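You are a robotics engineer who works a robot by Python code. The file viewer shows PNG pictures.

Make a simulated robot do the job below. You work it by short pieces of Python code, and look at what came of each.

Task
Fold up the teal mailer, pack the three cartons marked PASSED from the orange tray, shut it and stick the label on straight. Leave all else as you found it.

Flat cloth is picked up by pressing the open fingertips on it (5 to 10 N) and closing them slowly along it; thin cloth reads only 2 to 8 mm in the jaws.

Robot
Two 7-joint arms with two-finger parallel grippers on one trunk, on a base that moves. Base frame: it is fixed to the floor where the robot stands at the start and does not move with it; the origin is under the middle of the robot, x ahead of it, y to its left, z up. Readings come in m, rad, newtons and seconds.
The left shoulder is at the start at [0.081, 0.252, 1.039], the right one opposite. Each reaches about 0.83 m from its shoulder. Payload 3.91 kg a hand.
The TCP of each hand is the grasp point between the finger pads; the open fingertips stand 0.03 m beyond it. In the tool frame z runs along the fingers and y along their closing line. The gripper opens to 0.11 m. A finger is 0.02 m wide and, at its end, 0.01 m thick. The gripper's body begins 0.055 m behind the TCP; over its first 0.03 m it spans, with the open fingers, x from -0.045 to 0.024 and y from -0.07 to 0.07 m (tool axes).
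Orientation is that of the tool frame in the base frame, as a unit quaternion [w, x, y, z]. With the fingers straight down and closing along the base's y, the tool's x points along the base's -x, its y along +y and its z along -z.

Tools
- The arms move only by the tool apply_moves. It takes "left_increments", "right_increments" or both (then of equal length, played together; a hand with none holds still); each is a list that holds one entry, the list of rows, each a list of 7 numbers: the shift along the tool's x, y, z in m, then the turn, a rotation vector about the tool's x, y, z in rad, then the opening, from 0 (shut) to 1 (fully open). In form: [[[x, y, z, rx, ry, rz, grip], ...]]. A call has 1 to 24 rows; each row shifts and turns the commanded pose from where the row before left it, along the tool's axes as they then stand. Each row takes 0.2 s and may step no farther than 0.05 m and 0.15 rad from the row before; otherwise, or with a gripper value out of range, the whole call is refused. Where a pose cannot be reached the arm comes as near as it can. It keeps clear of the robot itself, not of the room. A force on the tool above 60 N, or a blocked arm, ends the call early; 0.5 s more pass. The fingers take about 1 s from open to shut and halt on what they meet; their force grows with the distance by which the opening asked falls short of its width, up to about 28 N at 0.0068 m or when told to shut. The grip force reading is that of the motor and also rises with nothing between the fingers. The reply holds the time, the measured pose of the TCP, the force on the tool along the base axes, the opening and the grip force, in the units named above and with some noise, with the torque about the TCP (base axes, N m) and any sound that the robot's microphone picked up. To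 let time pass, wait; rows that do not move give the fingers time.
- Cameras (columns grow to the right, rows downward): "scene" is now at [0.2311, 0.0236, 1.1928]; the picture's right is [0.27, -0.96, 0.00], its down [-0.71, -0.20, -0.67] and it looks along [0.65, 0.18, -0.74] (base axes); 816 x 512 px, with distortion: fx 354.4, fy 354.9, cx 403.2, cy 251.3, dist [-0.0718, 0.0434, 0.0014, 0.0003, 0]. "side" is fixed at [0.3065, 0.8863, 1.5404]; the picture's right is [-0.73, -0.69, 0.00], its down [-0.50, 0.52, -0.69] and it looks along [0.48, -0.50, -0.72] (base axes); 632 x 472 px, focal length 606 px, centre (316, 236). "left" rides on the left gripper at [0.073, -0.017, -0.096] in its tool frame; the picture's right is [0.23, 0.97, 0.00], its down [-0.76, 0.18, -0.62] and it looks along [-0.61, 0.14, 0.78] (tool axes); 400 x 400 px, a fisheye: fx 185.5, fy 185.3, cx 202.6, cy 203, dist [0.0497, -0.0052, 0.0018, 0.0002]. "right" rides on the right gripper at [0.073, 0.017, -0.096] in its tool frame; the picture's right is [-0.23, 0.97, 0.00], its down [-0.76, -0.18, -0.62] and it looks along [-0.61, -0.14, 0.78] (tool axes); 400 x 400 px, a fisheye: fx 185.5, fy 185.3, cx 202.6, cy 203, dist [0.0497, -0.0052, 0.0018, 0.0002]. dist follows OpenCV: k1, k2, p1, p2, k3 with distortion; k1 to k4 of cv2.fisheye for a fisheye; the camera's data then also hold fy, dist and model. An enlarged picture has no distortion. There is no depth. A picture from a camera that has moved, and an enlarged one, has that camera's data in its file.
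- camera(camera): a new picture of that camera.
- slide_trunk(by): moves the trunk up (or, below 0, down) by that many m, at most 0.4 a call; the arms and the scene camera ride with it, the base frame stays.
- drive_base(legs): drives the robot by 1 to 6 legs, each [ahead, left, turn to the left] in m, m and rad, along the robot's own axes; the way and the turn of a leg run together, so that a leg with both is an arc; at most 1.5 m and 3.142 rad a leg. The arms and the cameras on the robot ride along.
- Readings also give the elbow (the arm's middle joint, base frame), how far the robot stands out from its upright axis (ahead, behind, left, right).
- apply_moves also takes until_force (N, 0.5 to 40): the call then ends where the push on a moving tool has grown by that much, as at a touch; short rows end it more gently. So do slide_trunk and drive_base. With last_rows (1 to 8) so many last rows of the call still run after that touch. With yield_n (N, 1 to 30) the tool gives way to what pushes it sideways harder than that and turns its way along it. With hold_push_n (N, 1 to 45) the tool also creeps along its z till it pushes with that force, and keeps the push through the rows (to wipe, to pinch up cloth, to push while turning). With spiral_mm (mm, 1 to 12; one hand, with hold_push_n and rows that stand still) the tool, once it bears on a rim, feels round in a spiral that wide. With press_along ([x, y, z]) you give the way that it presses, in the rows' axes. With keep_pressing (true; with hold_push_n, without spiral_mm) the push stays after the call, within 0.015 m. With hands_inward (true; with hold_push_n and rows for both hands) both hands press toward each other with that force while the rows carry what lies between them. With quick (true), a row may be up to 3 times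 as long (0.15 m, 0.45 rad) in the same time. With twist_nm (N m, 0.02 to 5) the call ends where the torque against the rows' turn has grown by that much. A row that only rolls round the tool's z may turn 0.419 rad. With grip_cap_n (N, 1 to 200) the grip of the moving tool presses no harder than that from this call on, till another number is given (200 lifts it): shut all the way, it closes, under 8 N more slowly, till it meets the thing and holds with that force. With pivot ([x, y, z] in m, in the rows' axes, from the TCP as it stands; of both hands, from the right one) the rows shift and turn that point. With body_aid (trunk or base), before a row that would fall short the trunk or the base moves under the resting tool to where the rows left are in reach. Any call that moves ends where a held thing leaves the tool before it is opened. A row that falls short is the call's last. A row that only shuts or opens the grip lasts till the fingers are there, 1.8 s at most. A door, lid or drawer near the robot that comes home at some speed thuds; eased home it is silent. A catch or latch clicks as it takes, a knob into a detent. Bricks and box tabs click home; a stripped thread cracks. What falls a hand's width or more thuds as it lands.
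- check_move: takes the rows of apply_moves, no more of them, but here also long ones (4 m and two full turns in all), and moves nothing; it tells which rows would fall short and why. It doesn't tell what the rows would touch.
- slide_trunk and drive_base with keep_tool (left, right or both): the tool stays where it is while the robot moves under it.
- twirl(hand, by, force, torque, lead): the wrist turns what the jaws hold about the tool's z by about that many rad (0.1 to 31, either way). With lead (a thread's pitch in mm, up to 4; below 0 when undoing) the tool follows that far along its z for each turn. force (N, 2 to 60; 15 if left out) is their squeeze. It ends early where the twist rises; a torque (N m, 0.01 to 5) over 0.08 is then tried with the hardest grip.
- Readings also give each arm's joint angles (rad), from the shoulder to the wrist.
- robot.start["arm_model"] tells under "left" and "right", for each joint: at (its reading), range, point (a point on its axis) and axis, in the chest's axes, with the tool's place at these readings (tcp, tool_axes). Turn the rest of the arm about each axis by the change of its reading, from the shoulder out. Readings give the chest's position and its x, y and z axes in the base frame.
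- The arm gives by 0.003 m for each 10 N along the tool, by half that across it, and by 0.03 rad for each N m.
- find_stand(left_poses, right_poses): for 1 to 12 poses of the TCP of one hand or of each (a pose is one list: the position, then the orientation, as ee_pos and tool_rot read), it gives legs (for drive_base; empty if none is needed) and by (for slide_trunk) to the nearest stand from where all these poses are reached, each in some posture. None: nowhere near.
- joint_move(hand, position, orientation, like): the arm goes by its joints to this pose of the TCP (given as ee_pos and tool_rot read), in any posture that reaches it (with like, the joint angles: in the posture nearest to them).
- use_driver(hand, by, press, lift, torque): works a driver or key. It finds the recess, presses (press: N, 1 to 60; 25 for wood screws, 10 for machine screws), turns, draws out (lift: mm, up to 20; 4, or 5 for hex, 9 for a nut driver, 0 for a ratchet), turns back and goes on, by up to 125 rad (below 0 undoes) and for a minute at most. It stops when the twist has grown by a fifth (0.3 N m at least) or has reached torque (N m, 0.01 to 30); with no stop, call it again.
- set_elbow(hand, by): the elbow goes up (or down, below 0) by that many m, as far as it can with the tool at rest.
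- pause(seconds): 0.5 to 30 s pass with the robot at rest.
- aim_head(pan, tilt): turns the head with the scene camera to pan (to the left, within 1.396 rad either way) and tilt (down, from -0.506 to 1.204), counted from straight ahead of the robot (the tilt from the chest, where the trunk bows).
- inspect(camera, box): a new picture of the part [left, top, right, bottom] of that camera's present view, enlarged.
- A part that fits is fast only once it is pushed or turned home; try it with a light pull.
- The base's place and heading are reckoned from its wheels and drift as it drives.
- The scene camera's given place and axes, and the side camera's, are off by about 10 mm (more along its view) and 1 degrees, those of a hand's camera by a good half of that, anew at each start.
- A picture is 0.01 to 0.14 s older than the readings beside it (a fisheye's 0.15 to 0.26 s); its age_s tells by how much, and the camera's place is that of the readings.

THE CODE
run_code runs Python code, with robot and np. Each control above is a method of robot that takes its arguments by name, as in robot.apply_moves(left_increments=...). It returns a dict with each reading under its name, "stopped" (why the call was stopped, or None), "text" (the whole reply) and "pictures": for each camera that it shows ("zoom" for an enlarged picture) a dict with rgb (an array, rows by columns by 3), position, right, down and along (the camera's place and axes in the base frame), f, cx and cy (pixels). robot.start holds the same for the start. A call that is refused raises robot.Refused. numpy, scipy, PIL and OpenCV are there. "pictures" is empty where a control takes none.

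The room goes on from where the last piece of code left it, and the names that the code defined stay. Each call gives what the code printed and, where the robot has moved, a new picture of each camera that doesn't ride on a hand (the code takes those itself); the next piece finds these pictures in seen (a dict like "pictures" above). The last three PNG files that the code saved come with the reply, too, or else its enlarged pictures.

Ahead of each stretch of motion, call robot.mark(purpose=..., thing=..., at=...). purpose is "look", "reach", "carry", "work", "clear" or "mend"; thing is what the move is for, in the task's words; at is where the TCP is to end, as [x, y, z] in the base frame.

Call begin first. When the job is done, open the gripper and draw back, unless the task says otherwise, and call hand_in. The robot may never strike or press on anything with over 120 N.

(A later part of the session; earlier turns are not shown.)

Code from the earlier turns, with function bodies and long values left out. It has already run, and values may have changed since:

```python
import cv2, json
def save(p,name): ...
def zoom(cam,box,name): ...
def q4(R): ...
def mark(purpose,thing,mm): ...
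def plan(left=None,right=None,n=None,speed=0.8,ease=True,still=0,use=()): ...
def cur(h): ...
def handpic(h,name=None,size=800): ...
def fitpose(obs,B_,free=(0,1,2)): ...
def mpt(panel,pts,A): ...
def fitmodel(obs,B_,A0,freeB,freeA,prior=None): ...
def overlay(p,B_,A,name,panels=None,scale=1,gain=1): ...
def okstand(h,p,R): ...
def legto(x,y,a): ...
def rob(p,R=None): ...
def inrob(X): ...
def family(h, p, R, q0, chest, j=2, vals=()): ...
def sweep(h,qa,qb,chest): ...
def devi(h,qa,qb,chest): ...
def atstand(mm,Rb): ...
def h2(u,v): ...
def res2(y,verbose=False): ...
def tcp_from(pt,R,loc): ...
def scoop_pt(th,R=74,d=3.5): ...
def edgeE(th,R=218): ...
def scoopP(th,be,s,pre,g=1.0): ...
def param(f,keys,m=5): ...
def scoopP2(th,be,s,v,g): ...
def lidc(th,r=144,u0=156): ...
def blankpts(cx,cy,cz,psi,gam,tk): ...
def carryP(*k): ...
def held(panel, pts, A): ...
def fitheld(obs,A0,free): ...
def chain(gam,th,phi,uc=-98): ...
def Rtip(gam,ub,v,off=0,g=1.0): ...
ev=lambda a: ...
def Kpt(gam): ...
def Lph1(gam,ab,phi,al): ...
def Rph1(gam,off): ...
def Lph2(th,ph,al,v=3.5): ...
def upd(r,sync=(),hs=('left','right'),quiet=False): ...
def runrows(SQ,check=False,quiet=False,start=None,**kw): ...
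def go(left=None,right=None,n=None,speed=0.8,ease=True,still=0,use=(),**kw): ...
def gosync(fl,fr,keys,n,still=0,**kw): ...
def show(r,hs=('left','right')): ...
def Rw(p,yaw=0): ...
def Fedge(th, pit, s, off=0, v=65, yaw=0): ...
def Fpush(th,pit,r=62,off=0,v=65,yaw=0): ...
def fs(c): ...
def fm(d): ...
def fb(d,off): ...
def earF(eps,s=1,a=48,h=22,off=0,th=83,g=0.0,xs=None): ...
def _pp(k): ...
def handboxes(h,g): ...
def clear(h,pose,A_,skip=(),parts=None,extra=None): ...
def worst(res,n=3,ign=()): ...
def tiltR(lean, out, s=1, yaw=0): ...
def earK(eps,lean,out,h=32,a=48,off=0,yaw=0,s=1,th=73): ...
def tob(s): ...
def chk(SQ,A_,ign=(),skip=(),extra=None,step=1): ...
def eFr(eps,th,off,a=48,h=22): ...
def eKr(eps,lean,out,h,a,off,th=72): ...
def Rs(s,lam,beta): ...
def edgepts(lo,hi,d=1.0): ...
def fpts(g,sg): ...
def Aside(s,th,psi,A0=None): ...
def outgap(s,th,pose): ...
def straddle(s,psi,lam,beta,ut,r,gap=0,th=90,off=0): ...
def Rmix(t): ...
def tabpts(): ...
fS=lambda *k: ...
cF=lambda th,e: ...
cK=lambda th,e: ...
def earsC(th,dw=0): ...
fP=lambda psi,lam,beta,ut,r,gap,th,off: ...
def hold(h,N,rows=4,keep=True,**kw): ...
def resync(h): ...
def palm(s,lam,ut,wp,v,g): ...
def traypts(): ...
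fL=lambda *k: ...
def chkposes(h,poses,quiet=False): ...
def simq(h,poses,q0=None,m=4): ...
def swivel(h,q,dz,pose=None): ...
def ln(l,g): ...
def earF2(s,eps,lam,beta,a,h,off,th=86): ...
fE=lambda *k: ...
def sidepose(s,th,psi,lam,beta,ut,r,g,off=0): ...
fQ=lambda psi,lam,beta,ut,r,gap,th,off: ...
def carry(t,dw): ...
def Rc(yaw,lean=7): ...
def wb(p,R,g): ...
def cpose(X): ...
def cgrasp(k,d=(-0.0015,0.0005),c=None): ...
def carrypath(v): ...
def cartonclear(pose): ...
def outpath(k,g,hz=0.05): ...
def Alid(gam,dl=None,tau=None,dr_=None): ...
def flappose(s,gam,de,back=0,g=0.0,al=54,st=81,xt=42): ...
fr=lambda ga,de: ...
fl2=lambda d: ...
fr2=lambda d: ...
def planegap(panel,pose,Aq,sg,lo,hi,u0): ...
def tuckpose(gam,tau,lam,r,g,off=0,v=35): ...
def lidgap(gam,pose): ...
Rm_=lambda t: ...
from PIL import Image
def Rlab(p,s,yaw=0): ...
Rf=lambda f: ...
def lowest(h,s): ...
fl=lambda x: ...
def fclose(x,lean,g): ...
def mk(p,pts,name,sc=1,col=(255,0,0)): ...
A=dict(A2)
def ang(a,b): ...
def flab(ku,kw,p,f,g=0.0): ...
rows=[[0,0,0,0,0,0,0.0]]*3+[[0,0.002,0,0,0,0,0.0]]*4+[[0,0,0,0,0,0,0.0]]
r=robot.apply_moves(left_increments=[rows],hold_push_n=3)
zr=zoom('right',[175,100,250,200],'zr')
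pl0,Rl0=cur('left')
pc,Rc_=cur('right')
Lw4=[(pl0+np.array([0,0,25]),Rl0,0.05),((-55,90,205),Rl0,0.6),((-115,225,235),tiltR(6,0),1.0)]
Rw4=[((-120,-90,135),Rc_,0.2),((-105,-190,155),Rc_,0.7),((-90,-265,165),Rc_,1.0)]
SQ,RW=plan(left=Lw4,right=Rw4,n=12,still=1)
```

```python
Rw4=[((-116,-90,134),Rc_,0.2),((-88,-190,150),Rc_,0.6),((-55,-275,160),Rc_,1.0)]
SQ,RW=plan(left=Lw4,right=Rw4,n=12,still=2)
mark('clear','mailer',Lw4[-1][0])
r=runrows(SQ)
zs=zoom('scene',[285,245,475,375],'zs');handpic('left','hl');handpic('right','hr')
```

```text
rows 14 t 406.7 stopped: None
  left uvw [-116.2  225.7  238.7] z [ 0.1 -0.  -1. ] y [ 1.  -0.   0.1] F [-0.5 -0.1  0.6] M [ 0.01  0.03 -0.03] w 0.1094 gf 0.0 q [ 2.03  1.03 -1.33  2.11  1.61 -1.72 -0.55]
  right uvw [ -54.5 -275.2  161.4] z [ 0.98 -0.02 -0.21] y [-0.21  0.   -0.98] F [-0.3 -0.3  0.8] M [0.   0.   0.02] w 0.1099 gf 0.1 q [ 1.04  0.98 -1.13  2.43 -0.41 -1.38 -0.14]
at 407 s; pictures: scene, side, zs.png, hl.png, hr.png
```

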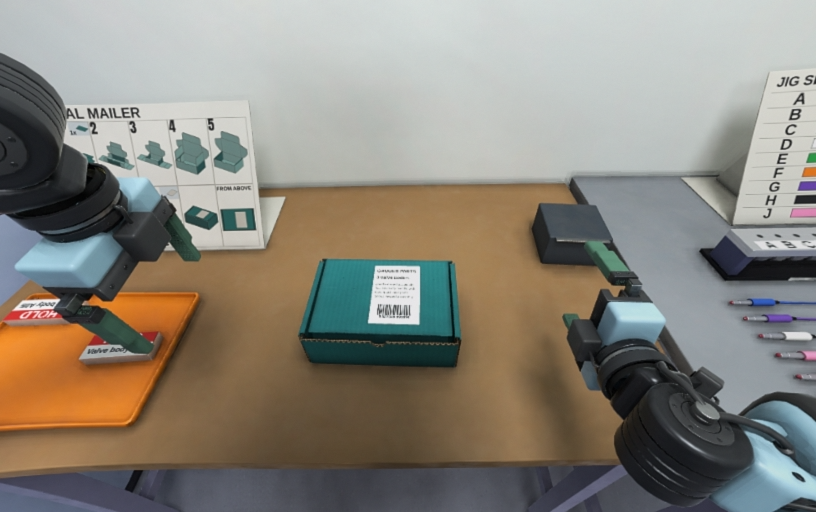

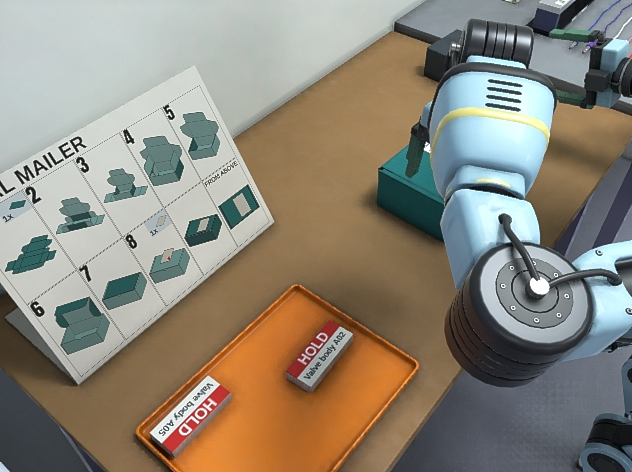

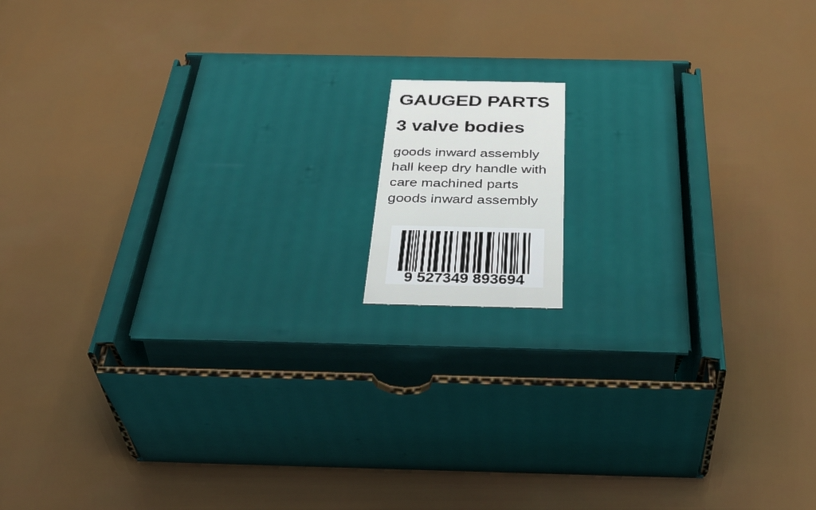

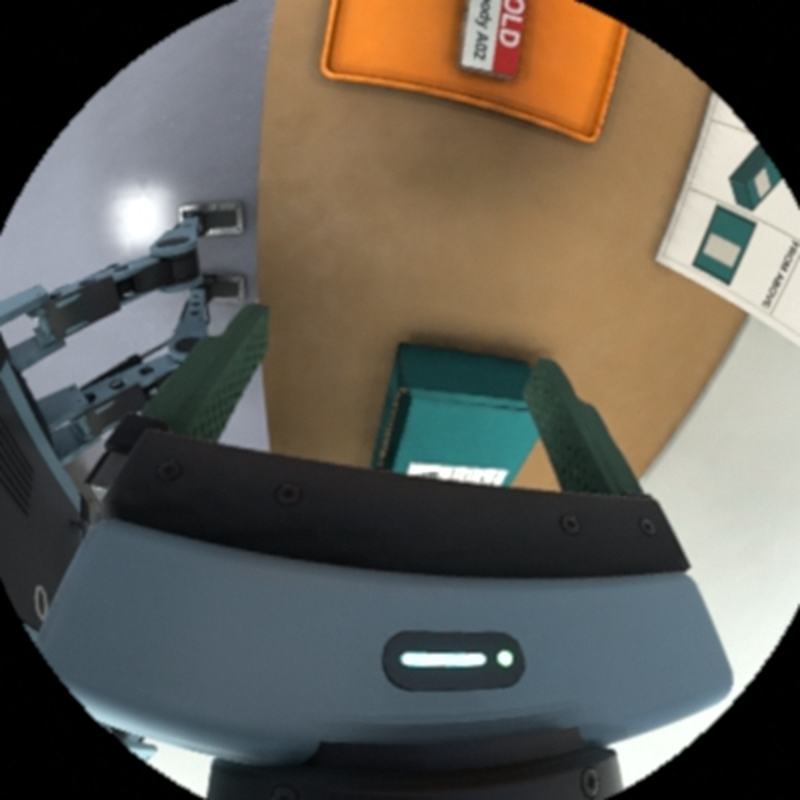

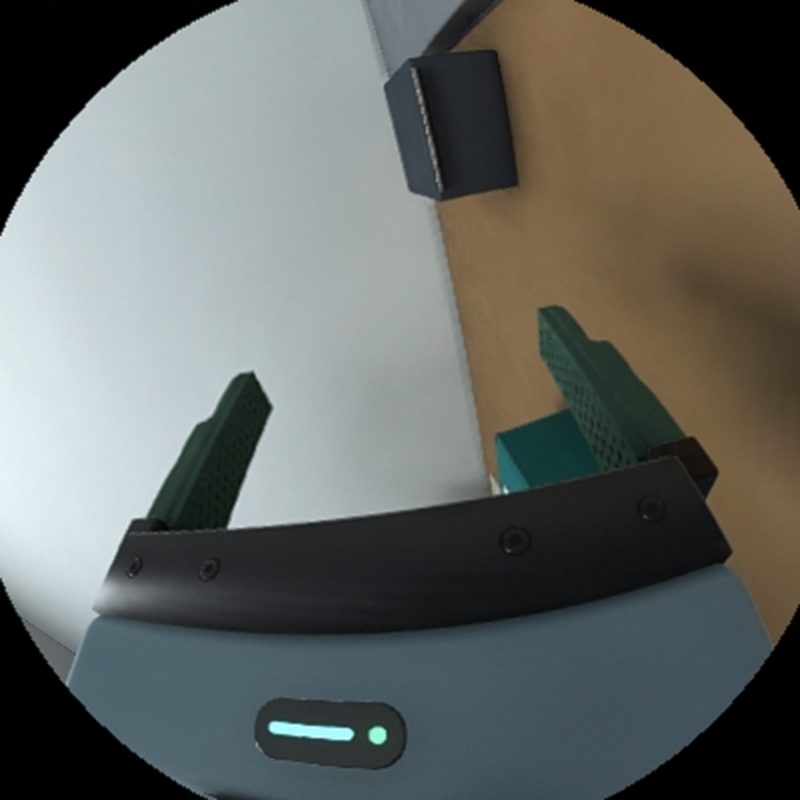

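```python
z1=zoom('scene',[285,245,475,375],'z1')
r=robot.pause(seconds=4);upd(r,quiet=True);print(r.get('heard'))
z2=zoom('scene',[285,245,475,375],'z2')
Hm=cv2.getPerspectiveTransform(np.float32([(203,54),(673,61),(691,352),(131,337)]),np.float32([(0,0),(210,0),(210,146),(0,146)]))
Lc=cv2.perspectiveTransform(np.float32([[(392,79.5),(565.5,82.5),(562.5,308),(363,303)]]),Hm)[0];print(Lc.round(1))
ax=(Lc[2]+Lc[3]-Lc[0]-Lc[1])/2;ex=(Lc[1]+Lc[2]-Lc[0]-Lc[3])/2
print('angle long',np.degrees(np.arctan2(ax[0],ax[1])).round(2),'short',np.degrees(np.arctan2(-ex[1],ex[0])).round(2),'centre',Lc.mean(0).round(1))
g1,g2=[cv2.cvtColor(np.asarray(z['rgb']).astype(np.uint8),cv2.COLOR_RGB2GRAY).astype(np.float32) for z in(z1,z2)]
print('shift of lid front',cv2.phaseCorrelate(g1[220:360,340:600],g2[220:360,340:600]),'wall',cv2.phaseCorrelate(g1[362:480,90:720],g2[362:480,90:720]))
s0=np.asarray(robot.start['pictures']['side']['rgb']).astype(np.uint8);s1=np.asarray(robot.camera(camera='side')['pictures']['side']['rgb']).astype(np.uint8)
Image.fromarray(np.concatenate([s0,s1],1)).save('cmp.png')
```

```text
None
[[ 86.7  13.6]
 [162.8  13.7]
 [162.5 128.5]
 [ 86.3 128.5]]
angle long -0.17 short -0.05 centre [124.6  71. ]
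shift of lid front ((0.13345405458221649, 0.16063556716197525), 0.8732402643549099) wall ((0.14179204279770374, 0.12284518742698225), 0.978211934963862)
at 411 s; pictures: scene, side, z1.png, z2.png, cmp.png
```

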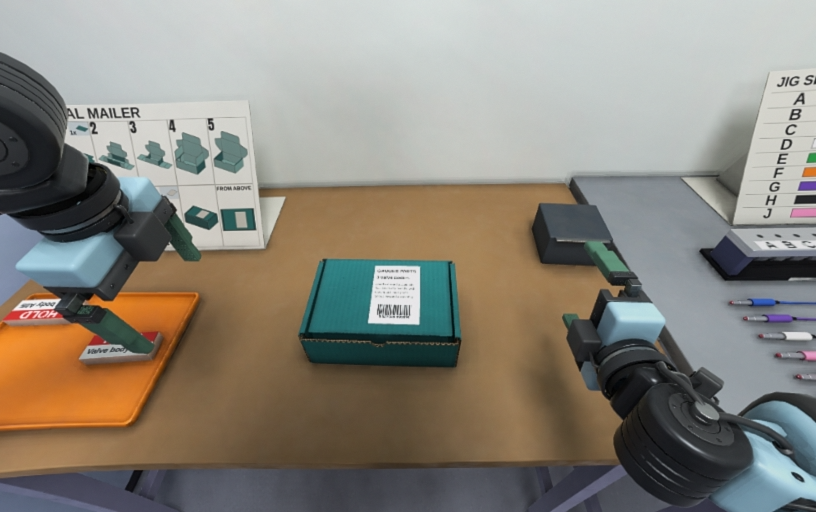

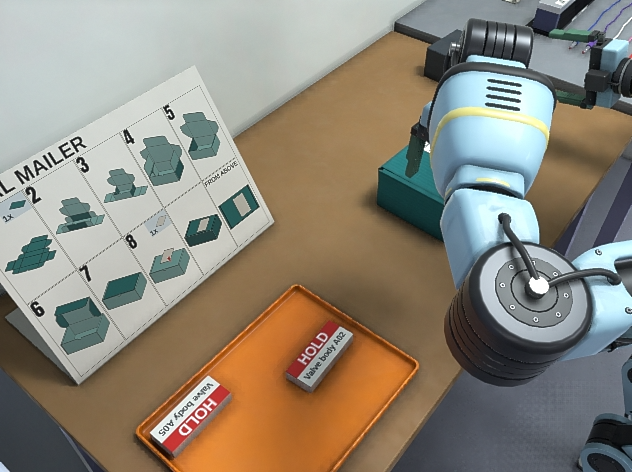

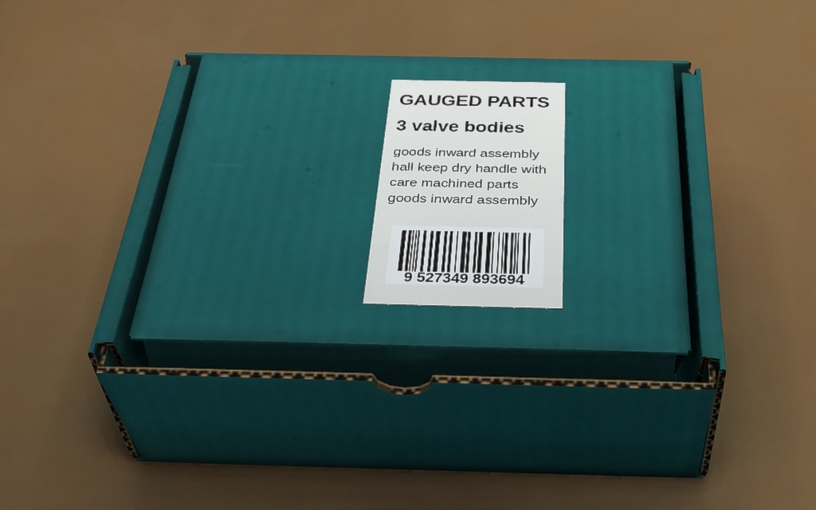

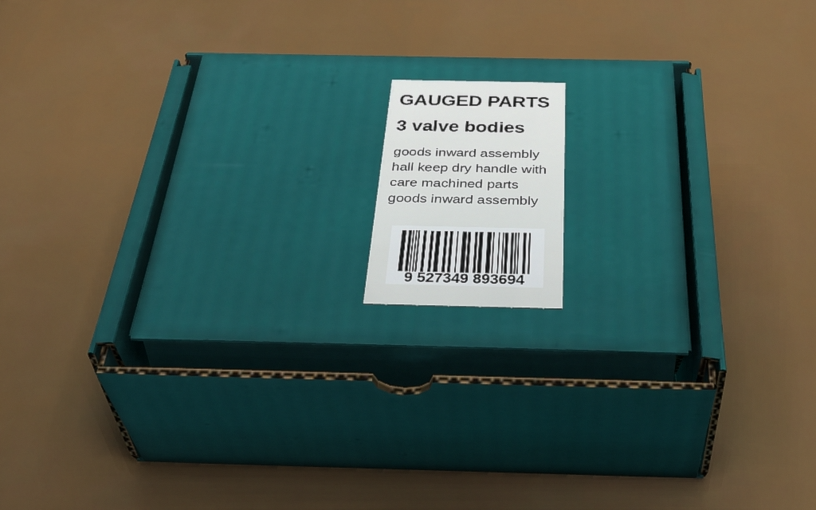

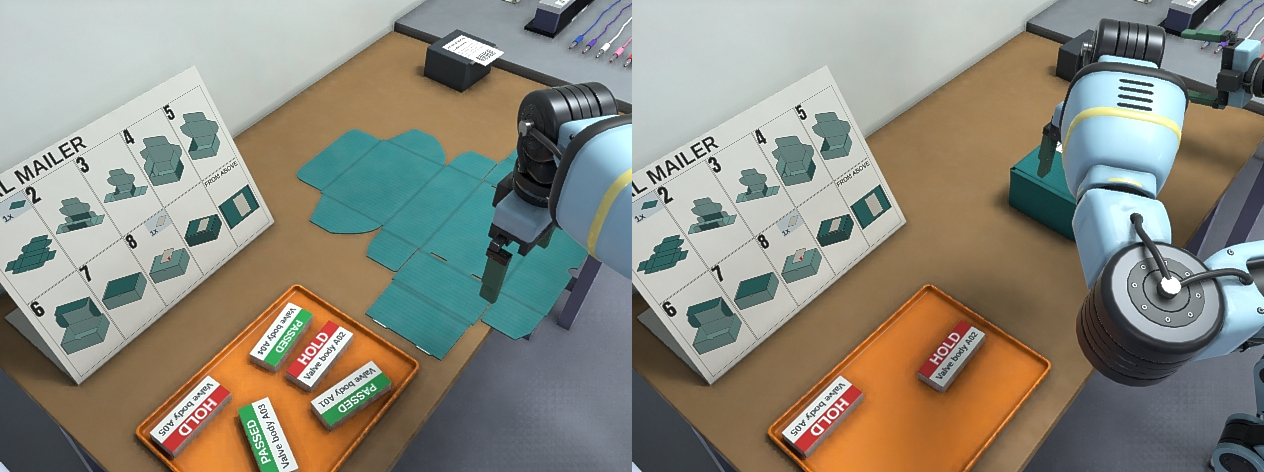

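Request:
hand_in()

```text
Handed in.
```

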